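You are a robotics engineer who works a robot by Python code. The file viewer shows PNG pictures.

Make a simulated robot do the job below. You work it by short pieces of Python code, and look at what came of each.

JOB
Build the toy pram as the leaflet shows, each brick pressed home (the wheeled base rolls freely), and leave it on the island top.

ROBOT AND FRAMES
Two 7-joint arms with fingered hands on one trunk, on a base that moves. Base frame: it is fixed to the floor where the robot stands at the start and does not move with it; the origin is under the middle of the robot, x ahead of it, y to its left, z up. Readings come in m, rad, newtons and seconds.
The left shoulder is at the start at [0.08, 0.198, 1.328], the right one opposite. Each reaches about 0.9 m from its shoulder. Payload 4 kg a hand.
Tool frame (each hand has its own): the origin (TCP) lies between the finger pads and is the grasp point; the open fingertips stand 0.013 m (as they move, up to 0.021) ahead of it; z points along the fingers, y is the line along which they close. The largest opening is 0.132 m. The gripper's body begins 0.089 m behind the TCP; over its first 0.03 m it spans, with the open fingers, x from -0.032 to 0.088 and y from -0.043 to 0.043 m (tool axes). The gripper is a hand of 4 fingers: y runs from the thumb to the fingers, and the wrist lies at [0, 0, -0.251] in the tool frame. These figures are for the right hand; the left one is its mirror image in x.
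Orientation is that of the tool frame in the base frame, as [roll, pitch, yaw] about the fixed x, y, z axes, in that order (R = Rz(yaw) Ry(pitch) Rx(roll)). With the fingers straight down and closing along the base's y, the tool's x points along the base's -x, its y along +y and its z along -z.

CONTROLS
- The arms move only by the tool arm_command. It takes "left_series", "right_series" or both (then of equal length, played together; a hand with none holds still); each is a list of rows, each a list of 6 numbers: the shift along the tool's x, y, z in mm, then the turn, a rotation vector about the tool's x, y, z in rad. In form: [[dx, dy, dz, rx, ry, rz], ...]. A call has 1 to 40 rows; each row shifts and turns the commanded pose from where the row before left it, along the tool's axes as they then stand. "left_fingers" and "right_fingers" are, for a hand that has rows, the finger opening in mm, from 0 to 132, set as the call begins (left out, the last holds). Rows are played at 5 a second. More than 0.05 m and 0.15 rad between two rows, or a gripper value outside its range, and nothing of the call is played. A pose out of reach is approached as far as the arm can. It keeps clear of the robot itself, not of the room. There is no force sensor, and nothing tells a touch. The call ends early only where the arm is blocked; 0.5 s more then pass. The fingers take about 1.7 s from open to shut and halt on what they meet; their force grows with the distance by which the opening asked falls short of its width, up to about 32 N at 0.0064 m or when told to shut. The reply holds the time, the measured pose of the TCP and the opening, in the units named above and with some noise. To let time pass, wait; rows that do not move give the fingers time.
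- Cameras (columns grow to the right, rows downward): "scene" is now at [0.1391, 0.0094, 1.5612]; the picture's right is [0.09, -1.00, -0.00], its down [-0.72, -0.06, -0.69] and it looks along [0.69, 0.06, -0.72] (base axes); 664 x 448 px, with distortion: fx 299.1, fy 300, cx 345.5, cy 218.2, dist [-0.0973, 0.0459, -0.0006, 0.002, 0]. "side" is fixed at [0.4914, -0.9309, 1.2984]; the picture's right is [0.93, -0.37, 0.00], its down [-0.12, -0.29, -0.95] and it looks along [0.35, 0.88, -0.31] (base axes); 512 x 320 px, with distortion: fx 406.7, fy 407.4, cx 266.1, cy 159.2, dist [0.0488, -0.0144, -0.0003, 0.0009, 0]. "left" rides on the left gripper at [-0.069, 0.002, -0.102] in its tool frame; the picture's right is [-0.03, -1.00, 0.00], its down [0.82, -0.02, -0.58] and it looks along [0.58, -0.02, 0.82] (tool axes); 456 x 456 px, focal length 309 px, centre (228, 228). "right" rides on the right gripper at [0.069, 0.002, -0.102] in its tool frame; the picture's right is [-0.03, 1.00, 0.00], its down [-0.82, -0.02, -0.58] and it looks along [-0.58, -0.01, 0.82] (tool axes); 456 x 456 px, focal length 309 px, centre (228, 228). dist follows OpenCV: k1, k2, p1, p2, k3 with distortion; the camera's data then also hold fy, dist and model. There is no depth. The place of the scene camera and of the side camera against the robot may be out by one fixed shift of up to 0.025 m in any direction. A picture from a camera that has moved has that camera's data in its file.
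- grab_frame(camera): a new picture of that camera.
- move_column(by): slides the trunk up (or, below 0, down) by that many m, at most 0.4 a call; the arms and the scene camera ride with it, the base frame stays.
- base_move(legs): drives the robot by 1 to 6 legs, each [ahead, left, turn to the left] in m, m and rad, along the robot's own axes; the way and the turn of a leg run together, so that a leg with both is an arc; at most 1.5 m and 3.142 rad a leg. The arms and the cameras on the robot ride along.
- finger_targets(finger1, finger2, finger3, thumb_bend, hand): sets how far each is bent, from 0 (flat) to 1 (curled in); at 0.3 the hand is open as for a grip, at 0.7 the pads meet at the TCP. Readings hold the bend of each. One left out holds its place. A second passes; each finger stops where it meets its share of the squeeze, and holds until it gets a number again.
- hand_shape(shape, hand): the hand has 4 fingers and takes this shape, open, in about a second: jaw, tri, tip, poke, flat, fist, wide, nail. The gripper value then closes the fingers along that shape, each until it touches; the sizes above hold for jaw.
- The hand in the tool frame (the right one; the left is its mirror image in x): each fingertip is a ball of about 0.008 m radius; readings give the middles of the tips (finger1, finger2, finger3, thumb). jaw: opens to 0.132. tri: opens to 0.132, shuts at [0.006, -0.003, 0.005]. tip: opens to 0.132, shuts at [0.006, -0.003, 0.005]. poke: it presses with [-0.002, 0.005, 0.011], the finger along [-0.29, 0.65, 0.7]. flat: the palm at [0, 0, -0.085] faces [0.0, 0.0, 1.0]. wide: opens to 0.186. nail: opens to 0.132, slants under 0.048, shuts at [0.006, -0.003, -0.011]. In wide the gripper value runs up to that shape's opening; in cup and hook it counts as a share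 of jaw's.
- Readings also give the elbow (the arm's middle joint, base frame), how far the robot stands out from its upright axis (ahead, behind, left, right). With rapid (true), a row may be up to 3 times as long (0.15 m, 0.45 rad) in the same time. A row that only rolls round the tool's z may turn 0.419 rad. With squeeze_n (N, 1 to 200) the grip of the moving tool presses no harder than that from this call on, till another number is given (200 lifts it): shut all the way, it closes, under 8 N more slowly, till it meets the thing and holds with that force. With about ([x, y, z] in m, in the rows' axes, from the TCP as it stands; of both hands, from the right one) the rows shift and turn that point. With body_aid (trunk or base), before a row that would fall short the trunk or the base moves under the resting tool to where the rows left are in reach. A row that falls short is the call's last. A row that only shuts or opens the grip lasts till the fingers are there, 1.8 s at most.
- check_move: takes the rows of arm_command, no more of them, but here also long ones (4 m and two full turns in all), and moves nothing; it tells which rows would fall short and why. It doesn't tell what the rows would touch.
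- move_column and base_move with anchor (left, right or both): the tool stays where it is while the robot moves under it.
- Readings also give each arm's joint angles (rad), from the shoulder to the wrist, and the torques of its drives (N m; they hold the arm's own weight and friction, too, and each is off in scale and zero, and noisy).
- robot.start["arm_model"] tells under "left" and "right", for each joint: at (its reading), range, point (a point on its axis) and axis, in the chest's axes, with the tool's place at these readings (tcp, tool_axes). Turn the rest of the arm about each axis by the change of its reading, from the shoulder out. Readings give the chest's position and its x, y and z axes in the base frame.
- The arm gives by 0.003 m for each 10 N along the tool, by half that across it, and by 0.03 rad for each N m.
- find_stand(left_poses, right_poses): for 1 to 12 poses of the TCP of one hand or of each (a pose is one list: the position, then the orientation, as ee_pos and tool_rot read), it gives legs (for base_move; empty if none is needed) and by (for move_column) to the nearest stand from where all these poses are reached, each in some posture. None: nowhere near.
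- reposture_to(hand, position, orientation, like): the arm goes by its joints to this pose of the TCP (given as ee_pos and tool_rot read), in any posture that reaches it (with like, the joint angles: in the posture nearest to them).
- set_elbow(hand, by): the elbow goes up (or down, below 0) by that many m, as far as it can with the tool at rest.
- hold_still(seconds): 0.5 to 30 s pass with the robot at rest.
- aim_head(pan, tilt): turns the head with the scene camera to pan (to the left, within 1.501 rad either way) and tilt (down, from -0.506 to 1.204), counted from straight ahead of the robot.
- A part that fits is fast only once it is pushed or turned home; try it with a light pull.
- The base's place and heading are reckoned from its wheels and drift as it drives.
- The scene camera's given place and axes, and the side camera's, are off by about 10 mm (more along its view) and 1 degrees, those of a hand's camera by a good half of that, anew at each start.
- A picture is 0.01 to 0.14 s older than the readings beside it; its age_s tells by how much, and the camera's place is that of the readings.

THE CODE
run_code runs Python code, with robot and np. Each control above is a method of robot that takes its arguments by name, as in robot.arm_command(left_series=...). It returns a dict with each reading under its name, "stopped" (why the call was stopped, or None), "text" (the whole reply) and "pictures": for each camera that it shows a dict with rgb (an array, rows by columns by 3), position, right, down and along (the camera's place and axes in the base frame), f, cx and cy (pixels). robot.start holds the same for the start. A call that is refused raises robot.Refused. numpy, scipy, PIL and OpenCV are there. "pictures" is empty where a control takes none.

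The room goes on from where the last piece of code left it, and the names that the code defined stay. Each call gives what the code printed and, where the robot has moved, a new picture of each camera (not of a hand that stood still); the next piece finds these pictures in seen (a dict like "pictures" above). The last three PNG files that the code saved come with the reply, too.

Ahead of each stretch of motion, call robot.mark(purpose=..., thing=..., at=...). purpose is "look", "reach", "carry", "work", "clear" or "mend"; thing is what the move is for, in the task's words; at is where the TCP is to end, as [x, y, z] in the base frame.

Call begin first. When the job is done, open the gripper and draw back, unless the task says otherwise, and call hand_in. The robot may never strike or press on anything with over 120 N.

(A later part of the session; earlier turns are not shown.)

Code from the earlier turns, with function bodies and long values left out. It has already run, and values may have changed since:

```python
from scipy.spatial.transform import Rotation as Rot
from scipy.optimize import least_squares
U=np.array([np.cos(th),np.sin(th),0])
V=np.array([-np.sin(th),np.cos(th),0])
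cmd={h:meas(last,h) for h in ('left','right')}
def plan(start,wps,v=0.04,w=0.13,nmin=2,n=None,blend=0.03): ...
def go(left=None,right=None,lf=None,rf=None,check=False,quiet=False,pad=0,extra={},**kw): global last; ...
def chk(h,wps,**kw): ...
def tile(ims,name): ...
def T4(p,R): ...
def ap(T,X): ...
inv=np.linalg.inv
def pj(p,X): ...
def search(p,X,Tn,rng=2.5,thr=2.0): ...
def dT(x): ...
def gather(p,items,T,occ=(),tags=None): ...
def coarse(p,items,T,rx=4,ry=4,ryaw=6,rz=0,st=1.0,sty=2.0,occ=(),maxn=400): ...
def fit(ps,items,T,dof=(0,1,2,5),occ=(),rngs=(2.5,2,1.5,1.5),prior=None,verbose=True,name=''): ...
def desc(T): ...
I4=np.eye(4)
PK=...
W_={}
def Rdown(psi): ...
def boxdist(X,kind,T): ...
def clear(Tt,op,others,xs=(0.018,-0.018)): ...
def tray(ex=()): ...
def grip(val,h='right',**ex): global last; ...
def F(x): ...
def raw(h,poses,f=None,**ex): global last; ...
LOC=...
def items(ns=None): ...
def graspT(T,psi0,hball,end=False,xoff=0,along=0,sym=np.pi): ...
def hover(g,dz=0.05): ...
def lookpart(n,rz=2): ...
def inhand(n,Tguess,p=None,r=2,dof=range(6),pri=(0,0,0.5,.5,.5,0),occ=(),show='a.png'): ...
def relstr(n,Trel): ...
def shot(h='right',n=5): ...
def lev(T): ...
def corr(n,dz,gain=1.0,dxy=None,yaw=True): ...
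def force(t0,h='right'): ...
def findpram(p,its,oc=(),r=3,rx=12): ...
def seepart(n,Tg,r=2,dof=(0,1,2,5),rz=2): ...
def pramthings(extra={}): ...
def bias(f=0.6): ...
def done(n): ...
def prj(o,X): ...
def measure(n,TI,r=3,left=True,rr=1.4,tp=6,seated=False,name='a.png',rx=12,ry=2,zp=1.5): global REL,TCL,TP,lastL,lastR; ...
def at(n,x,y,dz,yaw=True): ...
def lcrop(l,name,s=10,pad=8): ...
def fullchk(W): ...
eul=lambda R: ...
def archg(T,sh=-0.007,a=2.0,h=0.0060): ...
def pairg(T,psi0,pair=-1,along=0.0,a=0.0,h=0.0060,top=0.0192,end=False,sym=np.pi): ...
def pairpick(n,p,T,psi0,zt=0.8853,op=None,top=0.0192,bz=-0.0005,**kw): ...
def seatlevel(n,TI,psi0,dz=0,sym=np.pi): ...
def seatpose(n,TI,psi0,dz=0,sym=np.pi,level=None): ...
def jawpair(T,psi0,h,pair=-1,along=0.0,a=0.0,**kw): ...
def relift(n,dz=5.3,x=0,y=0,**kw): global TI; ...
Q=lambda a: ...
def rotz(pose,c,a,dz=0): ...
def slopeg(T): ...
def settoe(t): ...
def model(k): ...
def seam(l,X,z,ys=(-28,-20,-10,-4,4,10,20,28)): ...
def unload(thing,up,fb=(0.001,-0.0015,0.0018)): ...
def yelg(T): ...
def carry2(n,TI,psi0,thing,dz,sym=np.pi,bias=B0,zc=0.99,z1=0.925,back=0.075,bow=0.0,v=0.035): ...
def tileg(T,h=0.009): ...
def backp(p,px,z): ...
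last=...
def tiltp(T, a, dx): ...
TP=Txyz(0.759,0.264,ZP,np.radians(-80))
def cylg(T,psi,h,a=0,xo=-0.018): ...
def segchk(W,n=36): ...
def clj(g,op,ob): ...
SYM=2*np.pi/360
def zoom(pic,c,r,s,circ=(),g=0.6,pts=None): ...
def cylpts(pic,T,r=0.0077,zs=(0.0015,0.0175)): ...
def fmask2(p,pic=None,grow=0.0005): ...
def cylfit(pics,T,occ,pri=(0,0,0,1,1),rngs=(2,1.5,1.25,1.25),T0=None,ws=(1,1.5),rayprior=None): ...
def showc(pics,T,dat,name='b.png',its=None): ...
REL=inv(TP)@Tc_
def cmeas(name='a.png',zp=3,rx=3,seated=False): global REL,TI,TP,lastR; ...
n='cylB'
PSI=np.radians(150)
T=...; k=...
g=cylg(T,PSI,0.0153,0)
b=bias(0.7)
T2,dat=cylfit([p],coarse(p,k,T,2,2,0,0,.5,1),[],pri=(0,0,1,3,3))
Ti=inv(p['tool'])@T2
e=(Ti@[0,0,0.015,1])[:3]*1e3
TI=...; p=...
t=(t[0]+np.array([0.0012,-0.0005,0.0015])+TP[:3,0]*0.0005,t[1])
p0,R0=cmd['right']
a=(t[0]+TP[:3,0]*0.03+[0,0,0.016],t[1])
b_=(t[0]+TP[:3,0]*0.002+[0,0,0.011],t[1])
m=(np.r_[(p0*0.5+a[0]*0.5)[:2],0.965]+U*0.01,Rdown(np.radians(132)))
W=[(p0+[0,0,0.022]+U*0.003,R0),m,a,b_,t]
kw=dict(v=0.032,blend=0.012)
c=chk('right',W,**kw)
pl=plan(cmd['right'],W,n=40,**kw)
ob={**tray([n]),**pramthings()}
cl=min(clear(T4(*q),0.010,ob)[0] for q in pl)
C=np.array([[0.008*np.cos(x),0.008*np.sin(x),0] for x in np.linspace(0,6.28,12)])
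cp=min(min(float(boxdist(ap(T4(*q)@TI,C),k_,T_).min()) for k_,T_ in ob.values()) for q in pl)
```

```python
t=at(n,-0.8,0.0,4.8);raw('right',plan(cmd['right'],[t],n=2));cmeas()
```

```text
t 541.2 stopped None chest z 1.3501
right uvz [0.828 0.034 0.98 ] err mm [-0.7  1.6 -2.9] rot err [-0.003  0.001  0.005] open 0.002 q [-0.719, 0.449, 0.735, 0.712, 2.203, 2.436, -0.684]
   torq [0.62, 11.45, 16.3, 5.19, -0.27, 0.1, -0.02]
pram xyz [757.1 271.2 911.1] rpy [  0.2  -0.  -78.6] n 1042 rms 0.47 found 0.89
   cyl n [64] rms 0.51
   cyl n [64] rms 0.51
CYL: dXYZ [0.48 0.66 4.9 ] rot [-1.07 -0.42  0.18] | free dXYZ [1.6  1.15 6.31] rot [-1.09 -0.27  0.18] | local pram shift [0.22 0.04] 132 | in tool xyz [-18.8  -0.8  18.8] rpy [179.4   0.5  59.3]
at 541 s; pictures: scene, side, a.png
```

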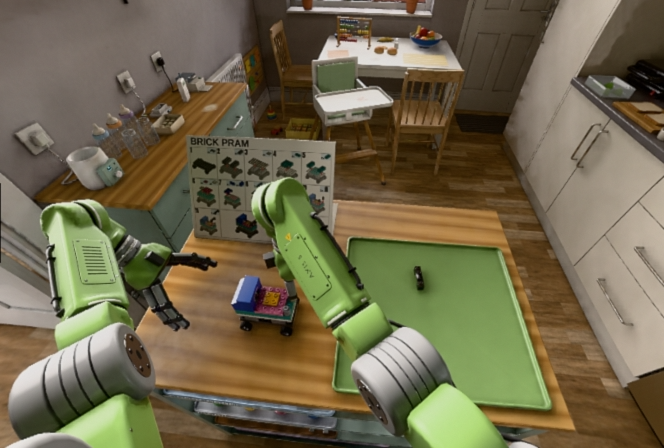

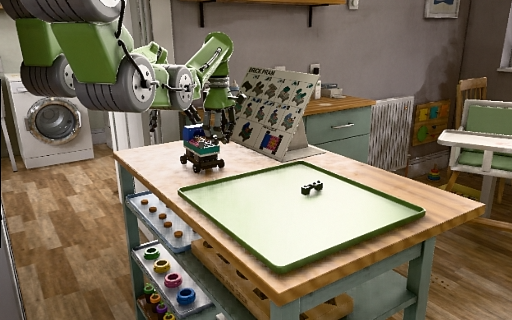

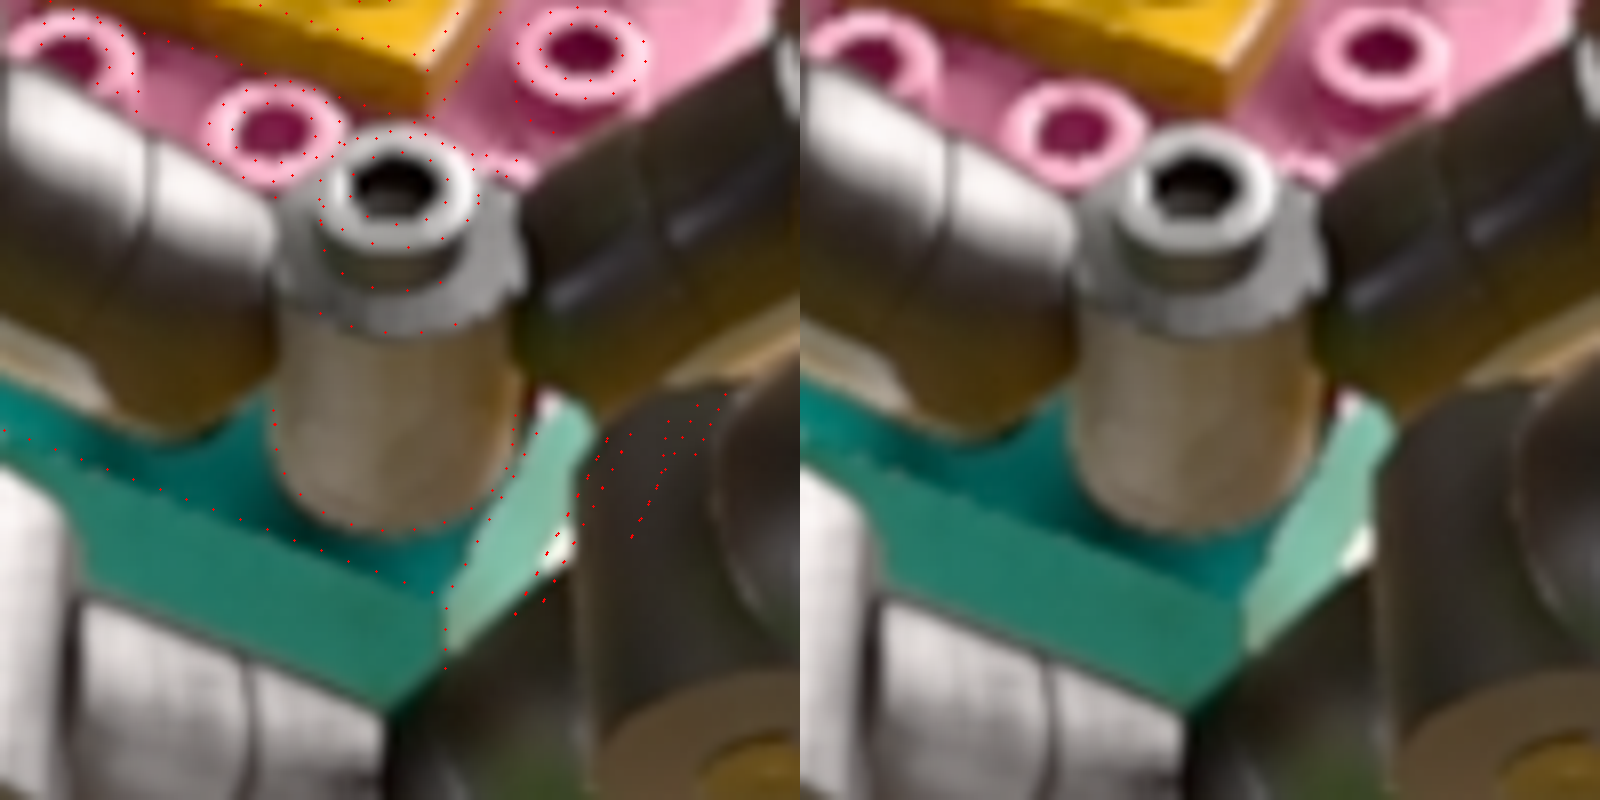

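```python
robot.mark(purpose='work',thing='second round brick',at=F(corr(n,0)[0]));T0=list(last['right_joint torques'])
raw('right',[at(n,0.3,-0.1,d) for d in (4.6,3.2,1.6,0,-1.6,-3.0)]);print('F',force(T0),last['right_fingertips']);cmeas(zp=2,rx=5)
```

```text
t 542.7 stopped None chest z 1.3501
right uvz [0.828 0.033 0.976] err mm [-0.5  0.8  0.8] rot err [0.002 0.001 0.004] open 0.0021 q [-0.717, 0.447, 0.719, 0.723, 2.22, 2.416, -0.67]
   torq [0.51, 9.02, 13.17, 3.84, -0.29, 0.08, -0.05]
F 5.268739053436039 [[0.0184, 0.0072, 0.0042], [-0.0179, 0.0126, 0.0055], [-0.018, -0.0129, 0.0044], [0.0192, -0.0041, 0.0041]]
pram xyz [756.5 271.1 911.7] rpy [  0.1  -0.  -78.7] n 1089 rms 0.44 found 0.90
   cyl n [65] rms 0.43
   cyl n [64] rms 0.46
CYL: dXYZ [0.48 0.07 0.42] rot [-0.96 -0.06  0.21] | free dXYZ [1.9  0.77 2.23] rot [-1.    0.11  0.21] | local pram shift [0.12 0.03] 162 | in tool xyz [-19.3  -0.6  18.6] rpy [179.3   0.5  59.3]
at 543 s; pictures: scene, right, side, a.png
```

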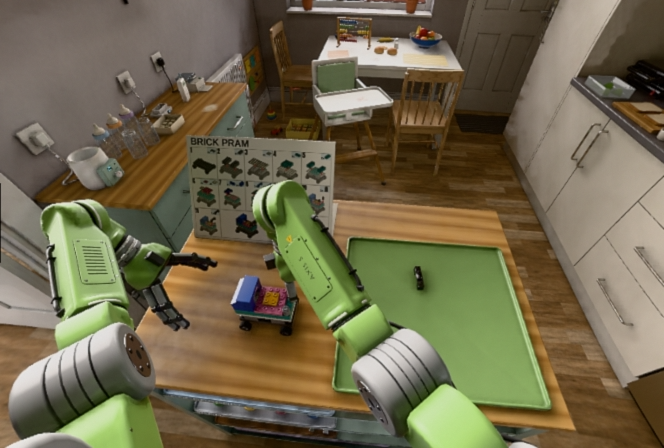

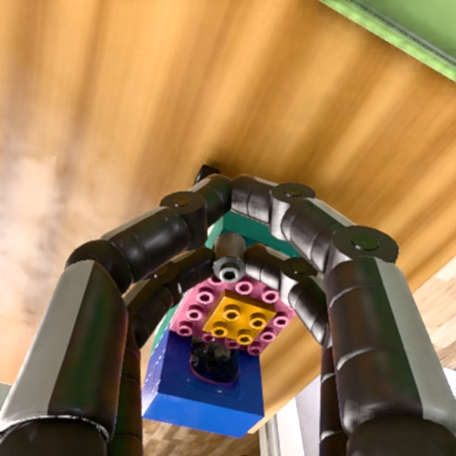

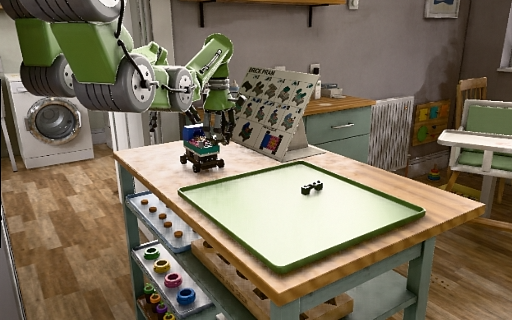

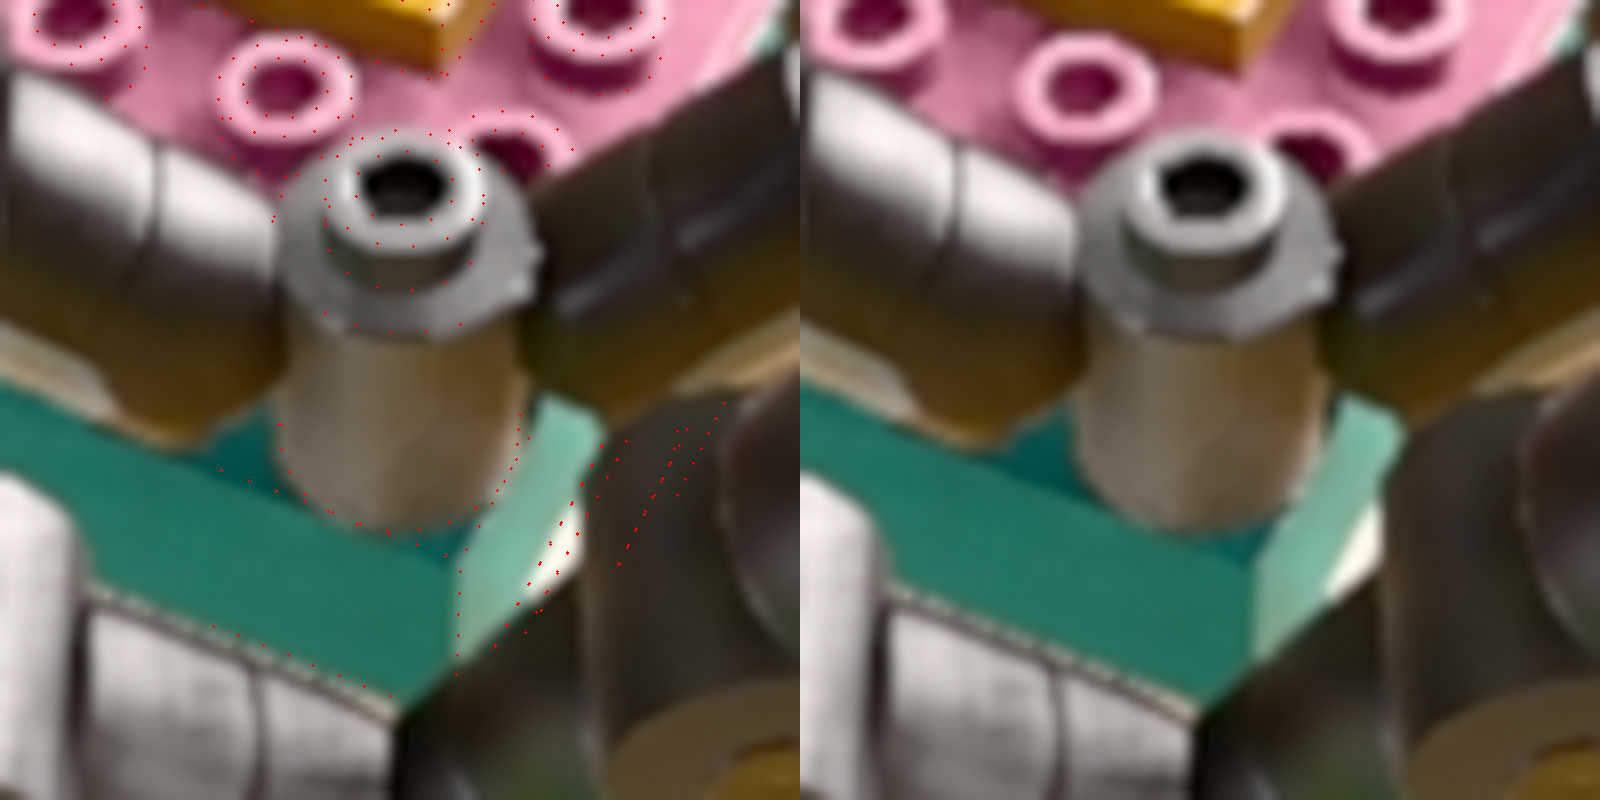

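```python
p0,R0=cmd['right'];robot.mark(purpose='clear',thing='second round brick',at=F(p0+[0,0,0.03]))
raw('right',[(p0+[0,0,0.002],R0),(p0+[0,0,0.0035],R0),(p0+[0,0,0.004],R0)],f=28);tp_=np.array(last['right_fingertips'])*1000;print(tp_)
cmeas(zp=0.5,seated=True)
```

```text
t 543.9 stopped None chest z 1.3501
right uvz [0.827 0.035 0.976] err mm [-1.2  2.  -3.2] rot err [-0.003  0.003  0.003] open 0.0283 q [-0.719, 0.447, 0.724, 0.717, 2.211, 2.424, -0.675]
   torq [0.71, 11.76, 16.33, 5.24, -0.27, 0.05, -0.01]
[[ 18.2  22.    4.7]
 [-18.3  22.    5.3]
 [-17.7 -22.8   4.5]
 [ 18.8 -22.4   5.1]]
pram xyz [756.9 270.2 911.4] rpy [  0.1  -0.4 -78.7] n 1742 rms 0.47 found 0.91
   cyl n [98] rms 0.48
   cyl n [98] rms 0.44
CYL: dXYZ [1.37 0.67 1.63] rot [-0.54  0.25 -0.  ] | free dXYZ [1.6  0.73 2.  ] rot [-0.75  0.42 -0.  ] | local pram shift [ 0.12 -0.02] 327 | in tool xyz [-16.3  -0.5  17.3] rpy [179.7   0.1  59.5]
at 544 s; pictures: scene, right, side, a.png
```

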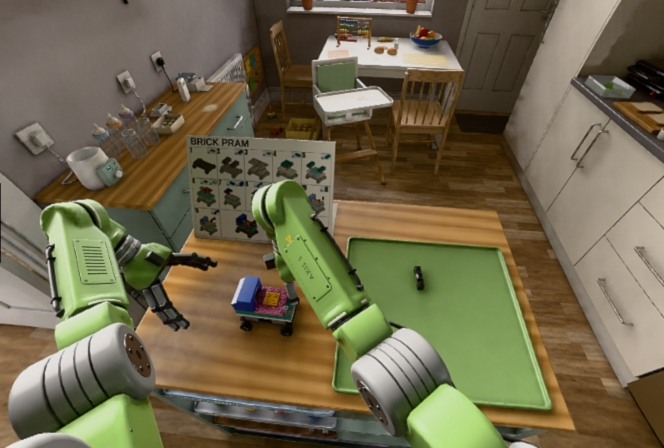

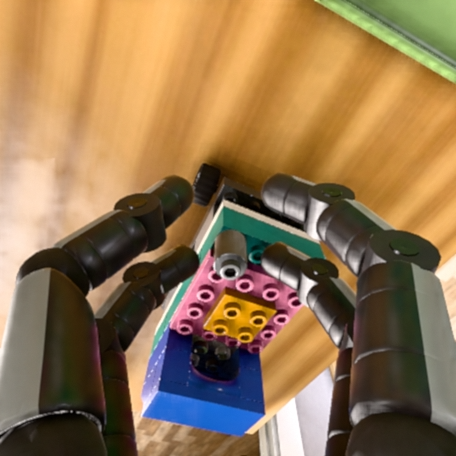

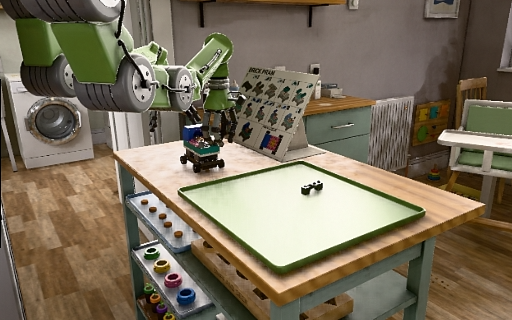

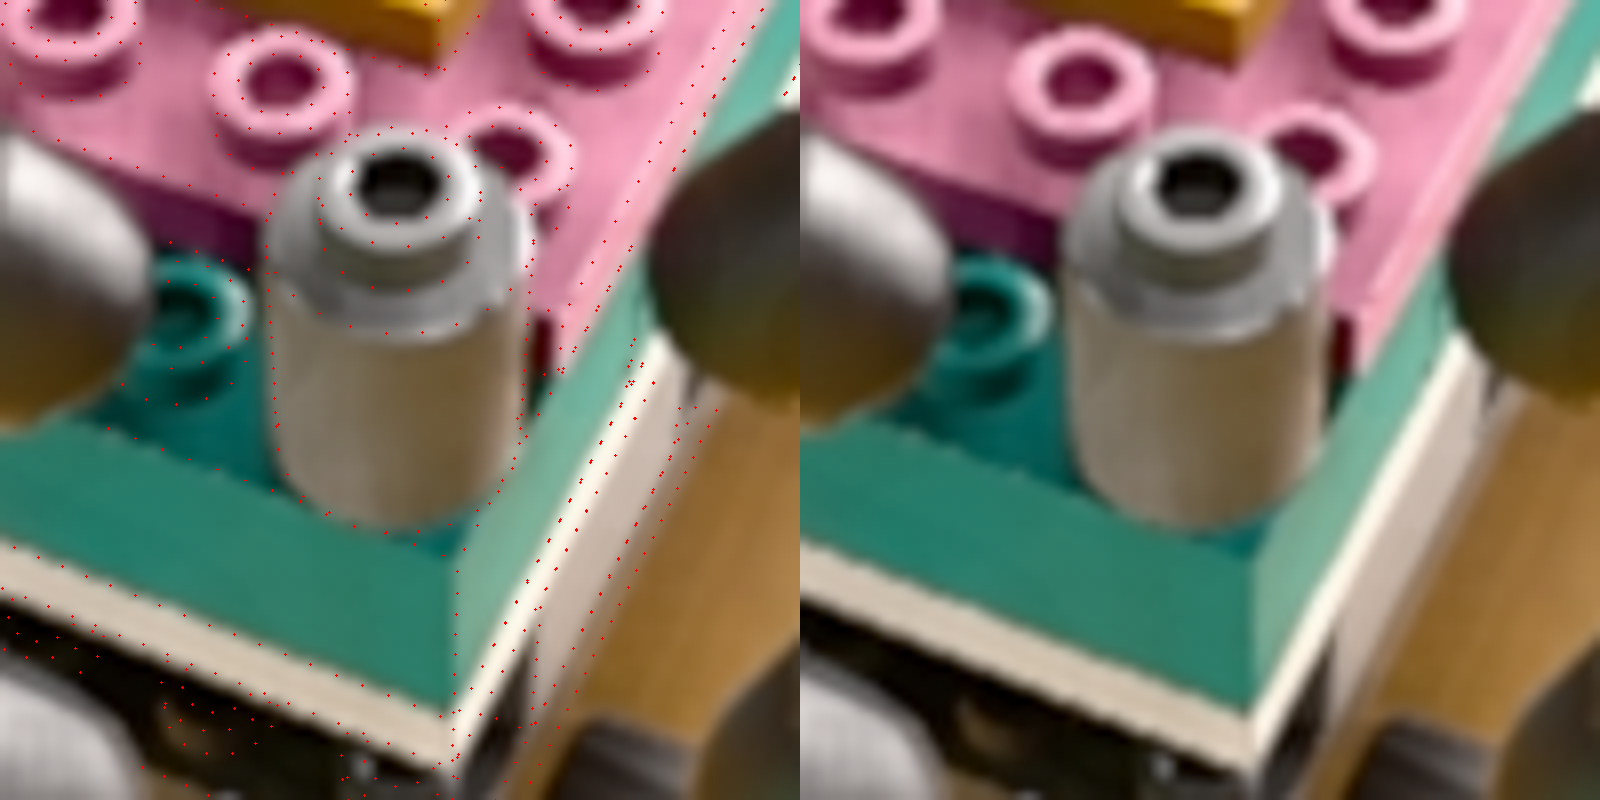

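```python
p=lastR;Tp=fit(p,items(),TP,dof=range(6),occ=[('cyl',TP@LOC[n])],prior=(0,0,.5,2,2,0),verbose=False)
Tz,_=cylfit([p],Tp@LOC[n],[(a_,Tp@L) for a_,L in items()],pri=(30,30,0,10,10));print('z only',relstr(n,inv(Tp)@Tz))
done(n);n='karch'
g=graspT(W_[n],0,0.0150);hv=hover(g,0.028);p0,R0=cmd['right']
a=(p0+[0,0,0.02]-V*0.008+U*0.004,R0);m=(np.r_[(p0*0.6+g[0]*0.4)[:2],0.99],Rdown(np.radians(72)))
W=[a,m,hv];c=chk('right',W+[g],blend=0.015);print(c)
ob={**tray(),**pramthings()};pl=plan(cmd['right'],W,n=40,blend=0.015);cl=[clear(T4(*q),0.028,ob)[0] for q in pl];print(min(cl),cl[:8])
if 'every' in c[1] and min(cl)[0]>4:
    robot.mark(purpose='reach',thing='black arch',at=F(g[0]));go(right=W,blend=0.015,rf=28,extra={'squeeze_n':200})
    p,T=lookpart(n)
```

```text
cyl n [98] rms 0.52
z only dXYZ [-0.    0.01 -0.2 ] rot [-0.01 -0.   -0.  ]
built ['base', 'greyA', 'greyB', 'w44a', 'w44b', 'tealD', 'tealB', 'tealA', 'tealC', 'pink', 'w22', 'b13a', 'b13b', 'b12', 'barch', 'slope', 'yel', 'tile', 'cylA', 'cylB']
(18, 'every row is in reach')
(6.4, 'cylB') [(6.4, 'cylB'), (12.8, 'cylB'), (18.6, 'cylB'), (21.7, 'cylB'), (25.7, 'cylB'), (30.5, 'cylB'), (35.7, 'cylB'), (41.4, 'cylB')]
t 547.6 stopped None chest z 1.3476
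right uvz [ 0.932 -0.259  0.931] err mm [-0.9  0.5 -1.4] rot err [-0.001 -0.    -0.002] open 0.0279 q [-0.127, 0.443, 0.405, 1.082, 2.159, 2.498, 0.607]
karch xyz [967.3 -62.2 885.7] rpy [ 0.   0.  16.5] n 246 rms 0.50 found 0.84
 was xyz [966.8 -60.1 884.9] rpy [ 0.   0.  17.5]
at 548 s; pictures: scene, right, side, a.png
```

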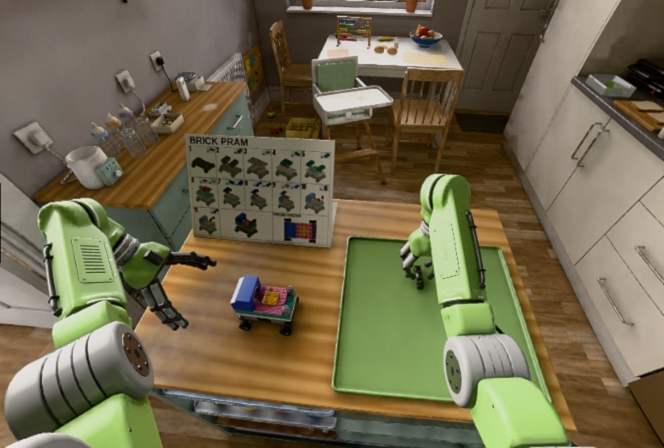

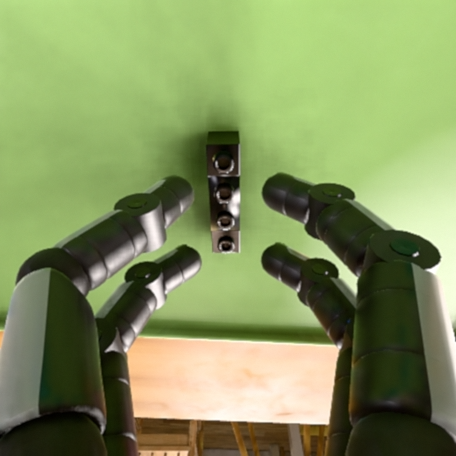

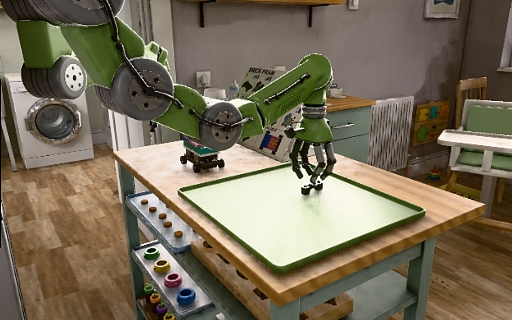

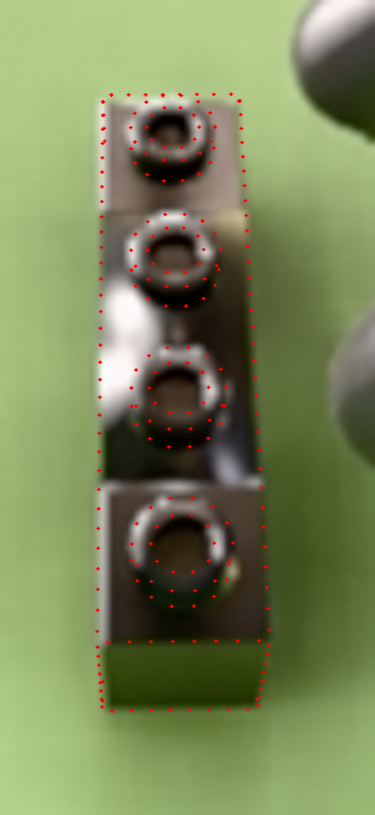

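```python
W_[n]=T;g=graspT(T,0,0.0150);b=bias(0.7)
raw('right',plan(cmd['right'],[(g[0]+b,g[1])],v=0.012))
p,T2,Ti=seepart(n,T);e=Ti[:3,3]*1e3
if abs(e[0])<2.5 and abs(e[1])<3 and 17.5<e[2]<21:
    grip(0)
    p,TI=inhand(n,T2,pri=(0,0,.5,.5,.5,0),show='b.png')
```

```text
t 548.7 stopped None chest z 1.3476
right uvz [ 0.933 -0.261  0.905] err mm [-1.   1.6 -0.9] rot err [-0.007  0.003  0.004] open 0.0279 q [-0.126, 0.464, 0.323, 1.08, 2.241, 2.382, 0.703]
   torq [1.06, 10.54, 15.51, 5.27, -0.2, 0.16, -0.06]
karch xyz [966.7 -60.9 885.5] rpy [ 0.   0.  17.2] n 236 rms 0.51 found 0.86
  in tool xyz [ 0.   0.3 19.8] rpy [-179.7    0.3  179.5] 0.0279
t 550.2 stopped None chest z 1.3476
right uvz [ 0.933 -0.261  0.905] err mm [-1.1  1.5 -0.8] rot err [-0.007  0.003  0.004] open 0.0125 q [-0.126, 0.463, 0.323, 1.082, 2.241, 2.382, 0.703]
[[0.0179, 0.014, 0.0049], [-0.0186, 0.0131, 0.0048], [-0.0182, -0.0114, 0.0037], [0.0189, -0.0105, 0.0038]] [0.67, 0.68, 0.69, 0.67]
held karch xyz [966.5 -60.8 887.6] rpy [-0.5  0.2 17.3] n 178 rms 0.52 found 0.82
  in tool xyz [ 0.1  0.5 17.8] rpy [179.9   0.1 179.4]
at 550 s; pictures: scene, right, side, b.png
```

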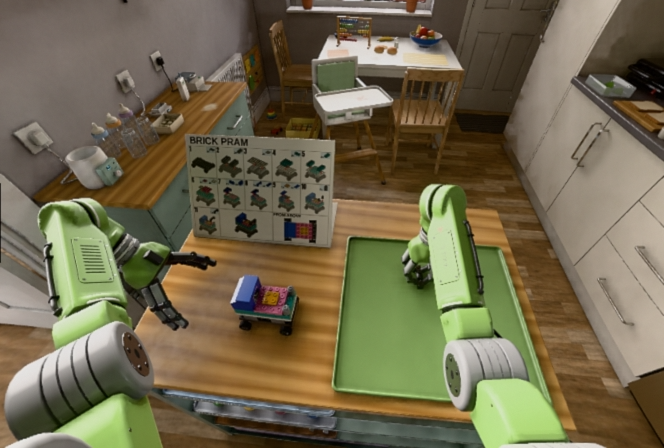

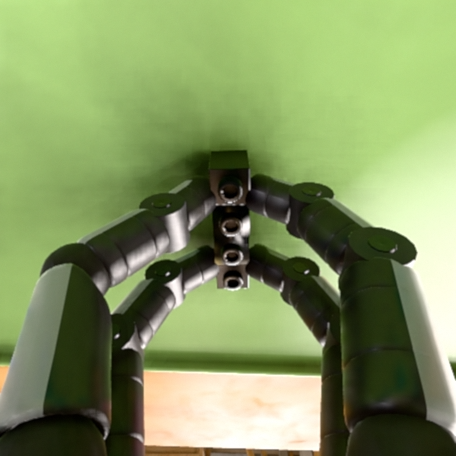

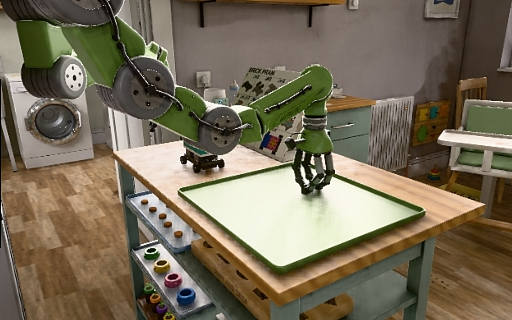

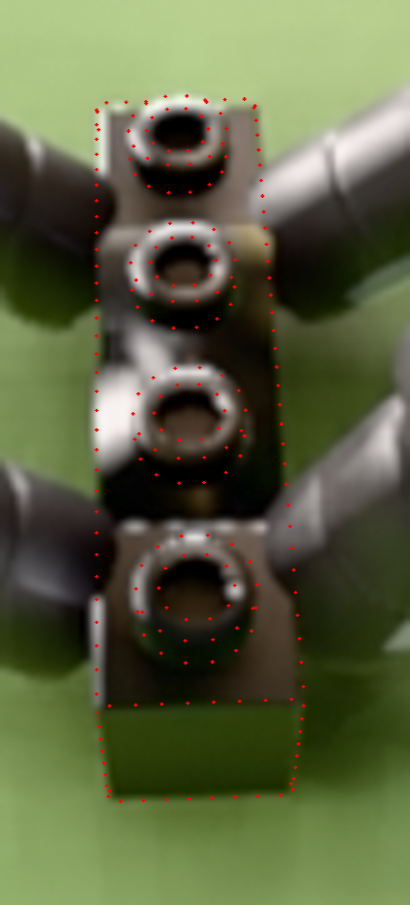

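```python
LEVEL=True
ok=carry2(n,TI,0,'black arch',0.008,np.pi,bias=np.array([0.0015,-0.001,0.002]),zc=1.018,z1=0.93,back=0.05)
if ok: print(last['right_fingertips']);TI=measure(n,TI,rx=5,tp=2)
```

```text
(13, 'every row is in reach') finger clear (13.4, 'cylB') part clear 6.6
t 553.3 stopped None chest z 1.3514
right uvz [0.798 0.05  1.004] err mm [ 0.9  0.4 -0.1] rot err [-0.004  0.001  0.005] open 0.0124 q [-0.778, 0.482, 0.579, 0.979, 1.913, 2.787, 1.126]
[[0.0179, 0.014, 0.0049], [-0.0186, 0.0131, 0.0048], [-0.0182, -0.0114, 0.0037], [0.0189, -0.0105, 0.0038]]
R only: dXYZ [-1.3   1.02  9.17] rot [-0.05 -0.36  0.27]
   joint n [1232, 172, 805, 58] found [0.92, 0.66, 0.98, 0.93] rms 0.27
JOINT: dXYZ [-1.36 -0.58 11.54] rot [-0.25 -0.34 -0.41] | in tool xyz [ 1.6  0.7 15.8] rpy [ 179.9   -0.1 -179.9] | pram xyz [758.6 268.6 912.2] rpy [  0.    0.  -78.8]
at 553 s; pictures: scene, right, side, a.png
```

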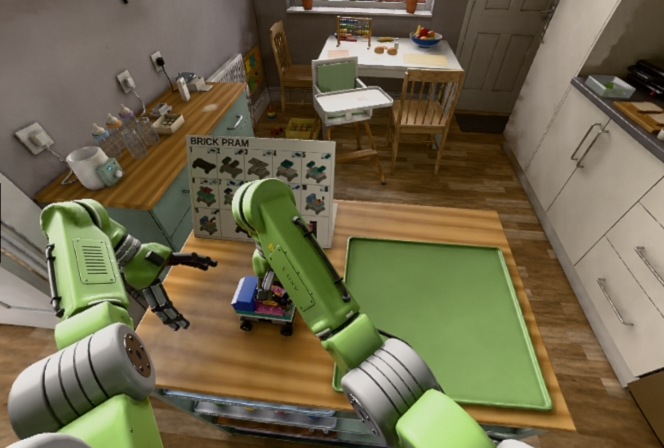

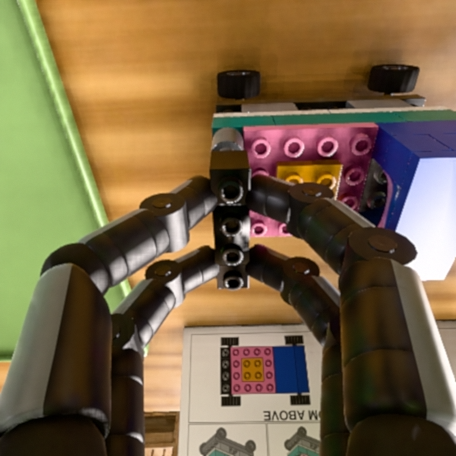

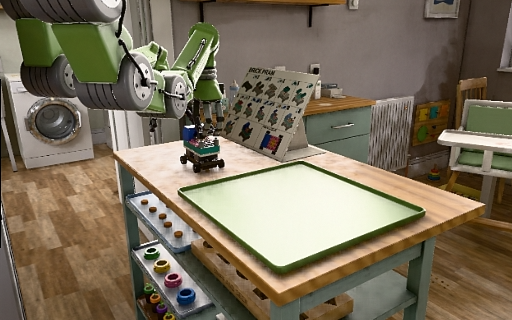

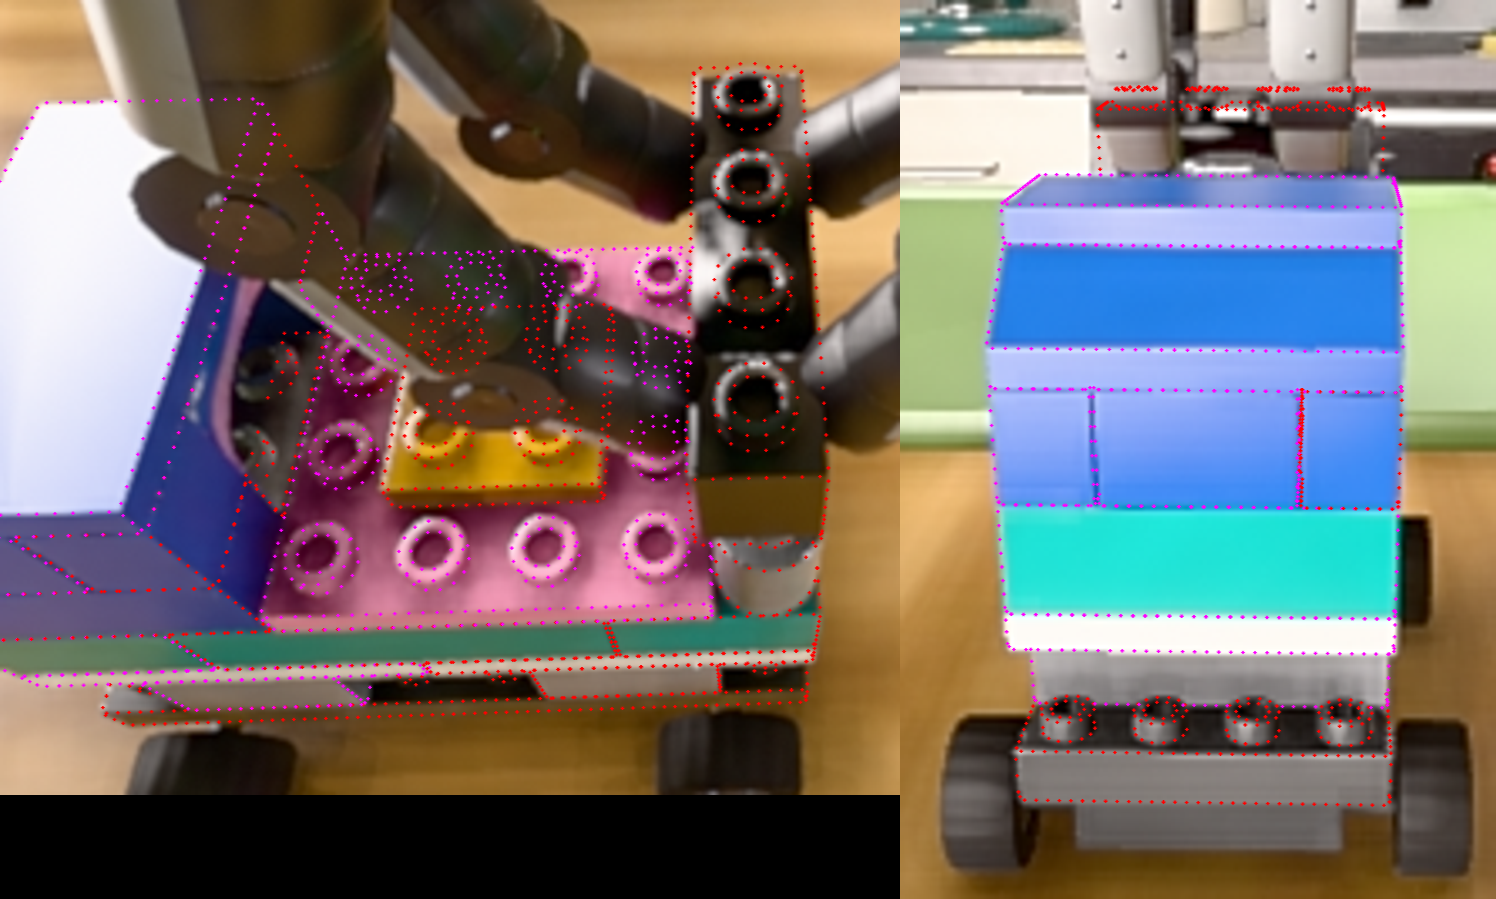

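```python
TIa=T4(np.array([0.0001,0.0005,0.0178]),Rot.from_euler('xyz',[179.9,0.1,179.4],degrees=True).as_matrix())
def ameas(name='a.png',zp=1.5,rx=3,seated=False,s=7):
    global TP,TI,REL,lastR
    p=shot();p['mask']=fmask2(p,grow=0.001);k=[(PK[n],I4)];Tg=p['tool']@TI if not seated else TP@LOC[n];oc=[(PK[n],Tg)]
    T=findpram(p,items(),oc,2,rx);T=fit(p,items(),T,dof=range(6),occ=oc,prior=(0,0,.5,1.5,1.5,0),name='pram')
    if seated: Tg=T@LOC[n]
    p['mask']=fmask2(p,grow=0.0003)
    Th=fit(p,k,Tg,dof=range(6),prior=(0,0,zp,1,1,0),rngs=(2,1.5,1.25,1.25),name='arch');Tf_=fit(p,k,Th,dof=range(6),prior=(0,0,0,.3,.3,0),rngs=(1.5,1.25,1.25),verbose=False)
    p['mask']=fmask2(p,grow=0.001);X,Tn=gather(p,items(),T,[(PK[n],Th)]);v=X[:,0]>0.03;X=X[v];Tn=Tn[v]
    q,nn,w=search(p,ap(T,X),Tn@T[:3,:3].T,1.5);r=least_squares(lambda x:((pj(p,ap(T@dT([x[0],x[1],0,0,0,0]),X))-q)*nn).sum(1)*w,np.zeros(2),loss='cauchy',f_scale=.5)
    REL=inv(T)@Th;TI=inv(p['tool'])@Th;TP=lev(T);TP[:3,3]+=(T@LOC[n])[:3,3]-(TP@LOC[n])[:3,3];lastR=p
    print('ARCH:',relstr(n,REL),'| free',relstr(n,inv(T)@Tf_),'| local pram shift',np.round(r.x,2),len(X),'| in tool',desc(TI))
    Xp,_=gather(p,items(),T,[(PK[n],Th)]);Xa,_=gather(p,k,Th);c=ap(Th,np.array([[0,0,0.0]]))[0]
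    tile([zoom(p,c,92,5,pts=np.vstack([ap(Th,Xa),ap(T,Xp)]),g=0.6).crop((200,0,720,920)),zoom(p,ap(T,np.array([[0.056,-0.03,0.064]]))[0],38,12,g=0.6)],name)
TI=TIa.copy();ameas()
```

```text
pram xyz [758.5 268.6 912.2] rpy [ -0.1   0.  -78.8] n 1214 rms 0.38 found 0.92
arch xyz [770.1 214.9 985.7] rpy [-1.1 -0.1 11.1] n 196 rms 0.45 found 0.74
ARCH: dXYZ [-1.09  0.8   9.54] rot [ 0.16 -1.14 -0.11] | free dXYZ [-1.02  0.84  9.58] rot [ 0.37 -1.31 -0.18] | local pram shift [-0.03  0.02] 335 | in tool xyz [ 0.2  0.4 17.8] rpy [179.1   0.2 179.8]
at 553 s; pictures: a.png
```

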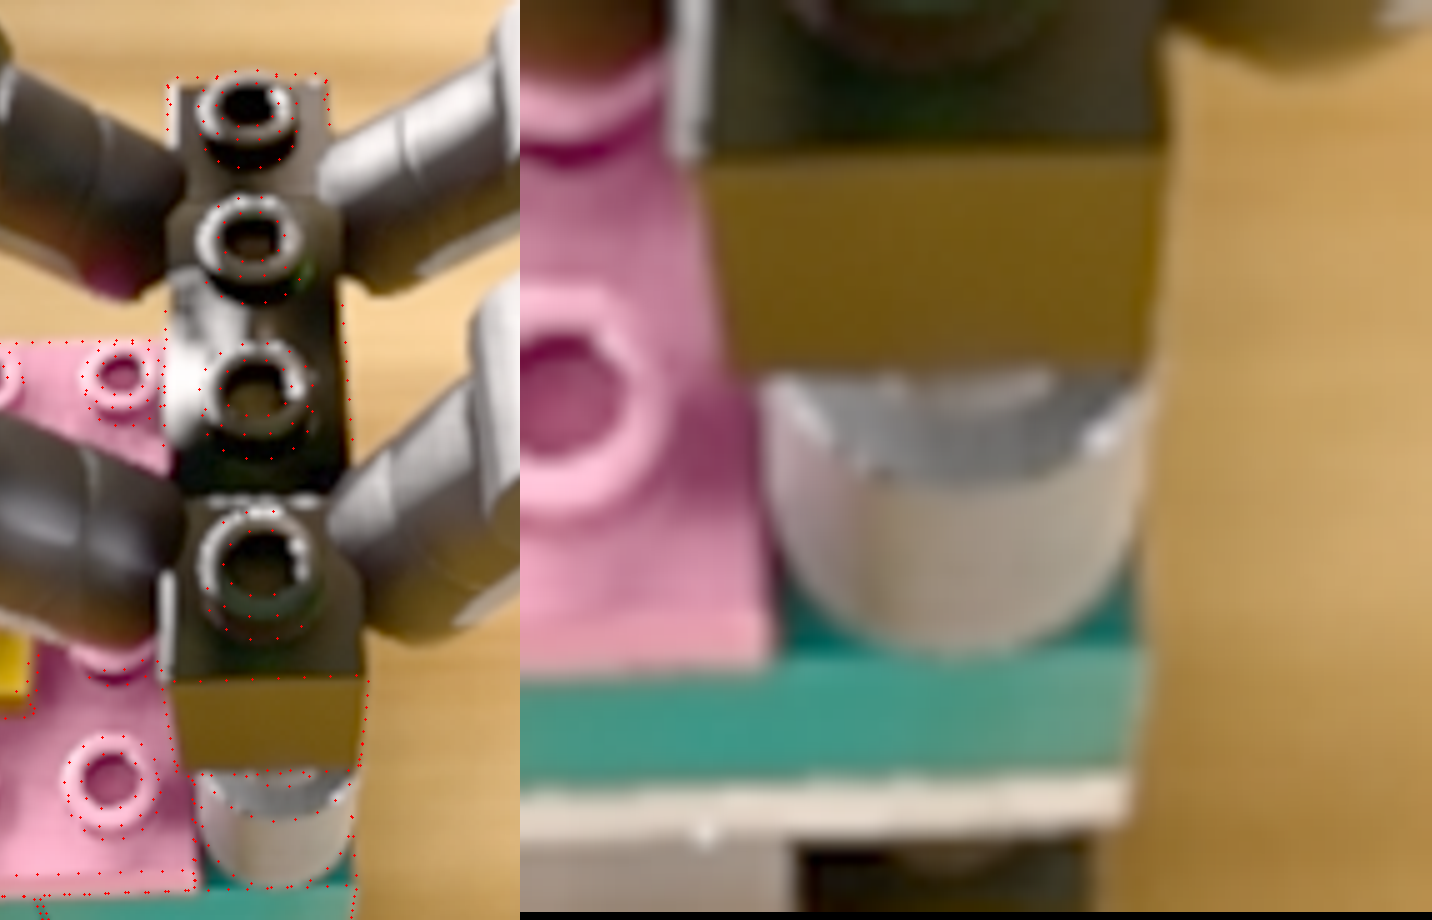

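```python
raw('right',[at(n,-0.3,0.2,8.0),at(n,0.05,0,6.4),at(n,0.05,0,5.4)]);ameas()
```

```text
t 554.2 stopped None chest z 1.3514
right uvz [0.796 0.05  0.999] err mm [-1.   1.7 -0.5] rot err [-0.001 -0.     0.003] open 0.0124 q [-0.78, 0.478, 0.56, 1.0, 1.927, 2.773, 1.14]
   torq [0.27, 11.58, 15.04, 4.79, -0.16, 0.19, -0.04]
pram xyz [757.6 269.3 911.8] rpy [ -0.1  -0.  -78.8] n 1156 rms 0.37 found 0.92
arch xyz [768.  214.9 981.1] rpy [-1.2 -0.8 11.1] n 195 rms 0.43 found 0.72
ARCH: dXYZ [-0.58 -0.55  5.27] rot [ 0.93 -1.13 -0.11] | free dXYZ [-0.46 -0.41  5.15] rot [ 1.15 -1.44 -0.15] | local pram shift [-0.03  0.01] 310 | in tool xyz [-0.2  0.3 17.9] rpy [178.9   0.8 179.8]
at 554 s; pictures: scene, right, side, a.png
```

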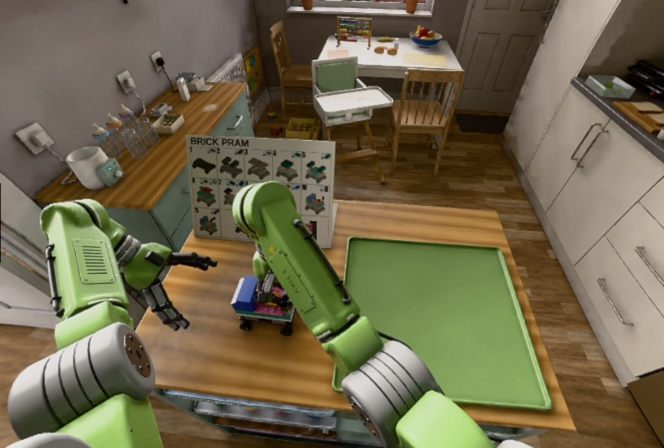

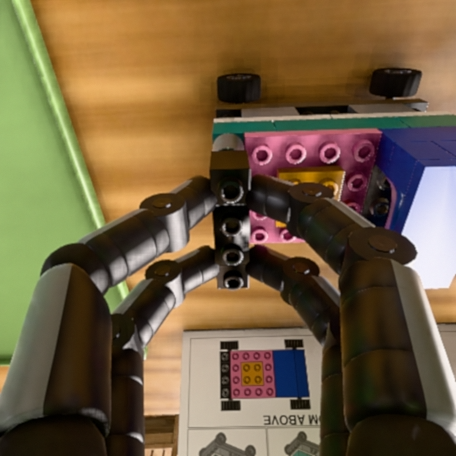

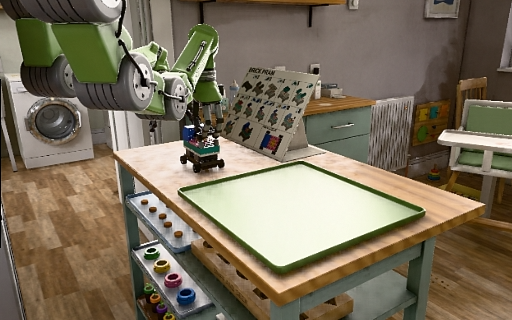

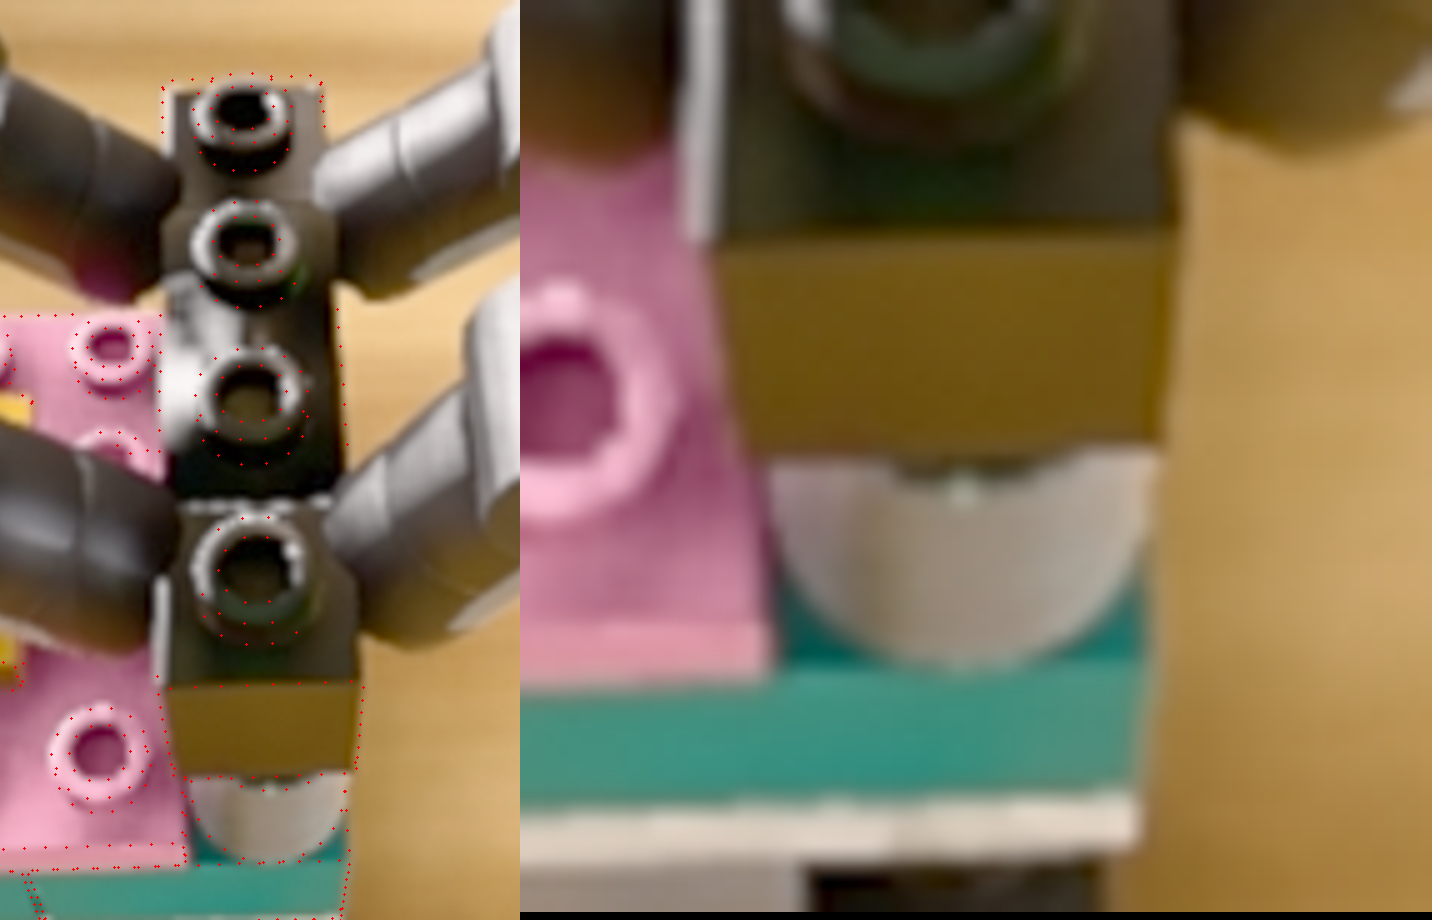

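```python
robot.mark(purpose='work',thing='black arch',at=F(corr(n,0)[0]));T0=list(last['right_joint torques'])
raw('right',[at(n,0.1,0.0,d,yaw=False) for d in (5.0,4.2,3.0,1.8)]);print('F',force(T0),last['right_fingertips']);TI=TIa.copy();ameas()
```

```text
t 555.5 stopped None chest z 1.3501
right uvz [0.797 0.05  0.998] err mm [-0.5  2.   2.2] rot err [0.001 0.001 0.003] open 0.0123 q [-0.777, 0.489, 0.545, 1.0, 1.939, 2.765, 1.147]
   torq [1.31, 8.45, 11.01, 2.83, -0.54, -0.4, -0.06]
F 7.109548925157929 [[0.0179, 0.014, 0.0049], [-0.0186, 0.0131, 0.0048], [-0.0182, -0.0114, 0.0037], [0.0189, -0.0105, 0.0038]]
pram xyz [758.4 269.  912. ] rpy [  0.    0.  -78.8] n 1153 rms 0.37 found 0.91
arch xyz [769.5 214.4 979.1] rpy [-1.7  0.1 10.6] n 195 rms 0.48 found 0.72
ARCH: dXYZ [-0.28  0.26  3.16] rot [-0.17 -1.73 -0.61] | free dXYZ [-0.28  0.47  2.59] rot [-0.19 -1.61 -0.6 ] | local pram shift [-0.03  0.  ] 311 | in tool xyz [-0.4 -0.  19.1] rpy [ 178.2   -0.1 -179.6]
at 556 s; pictures: scene, side, a.png
```

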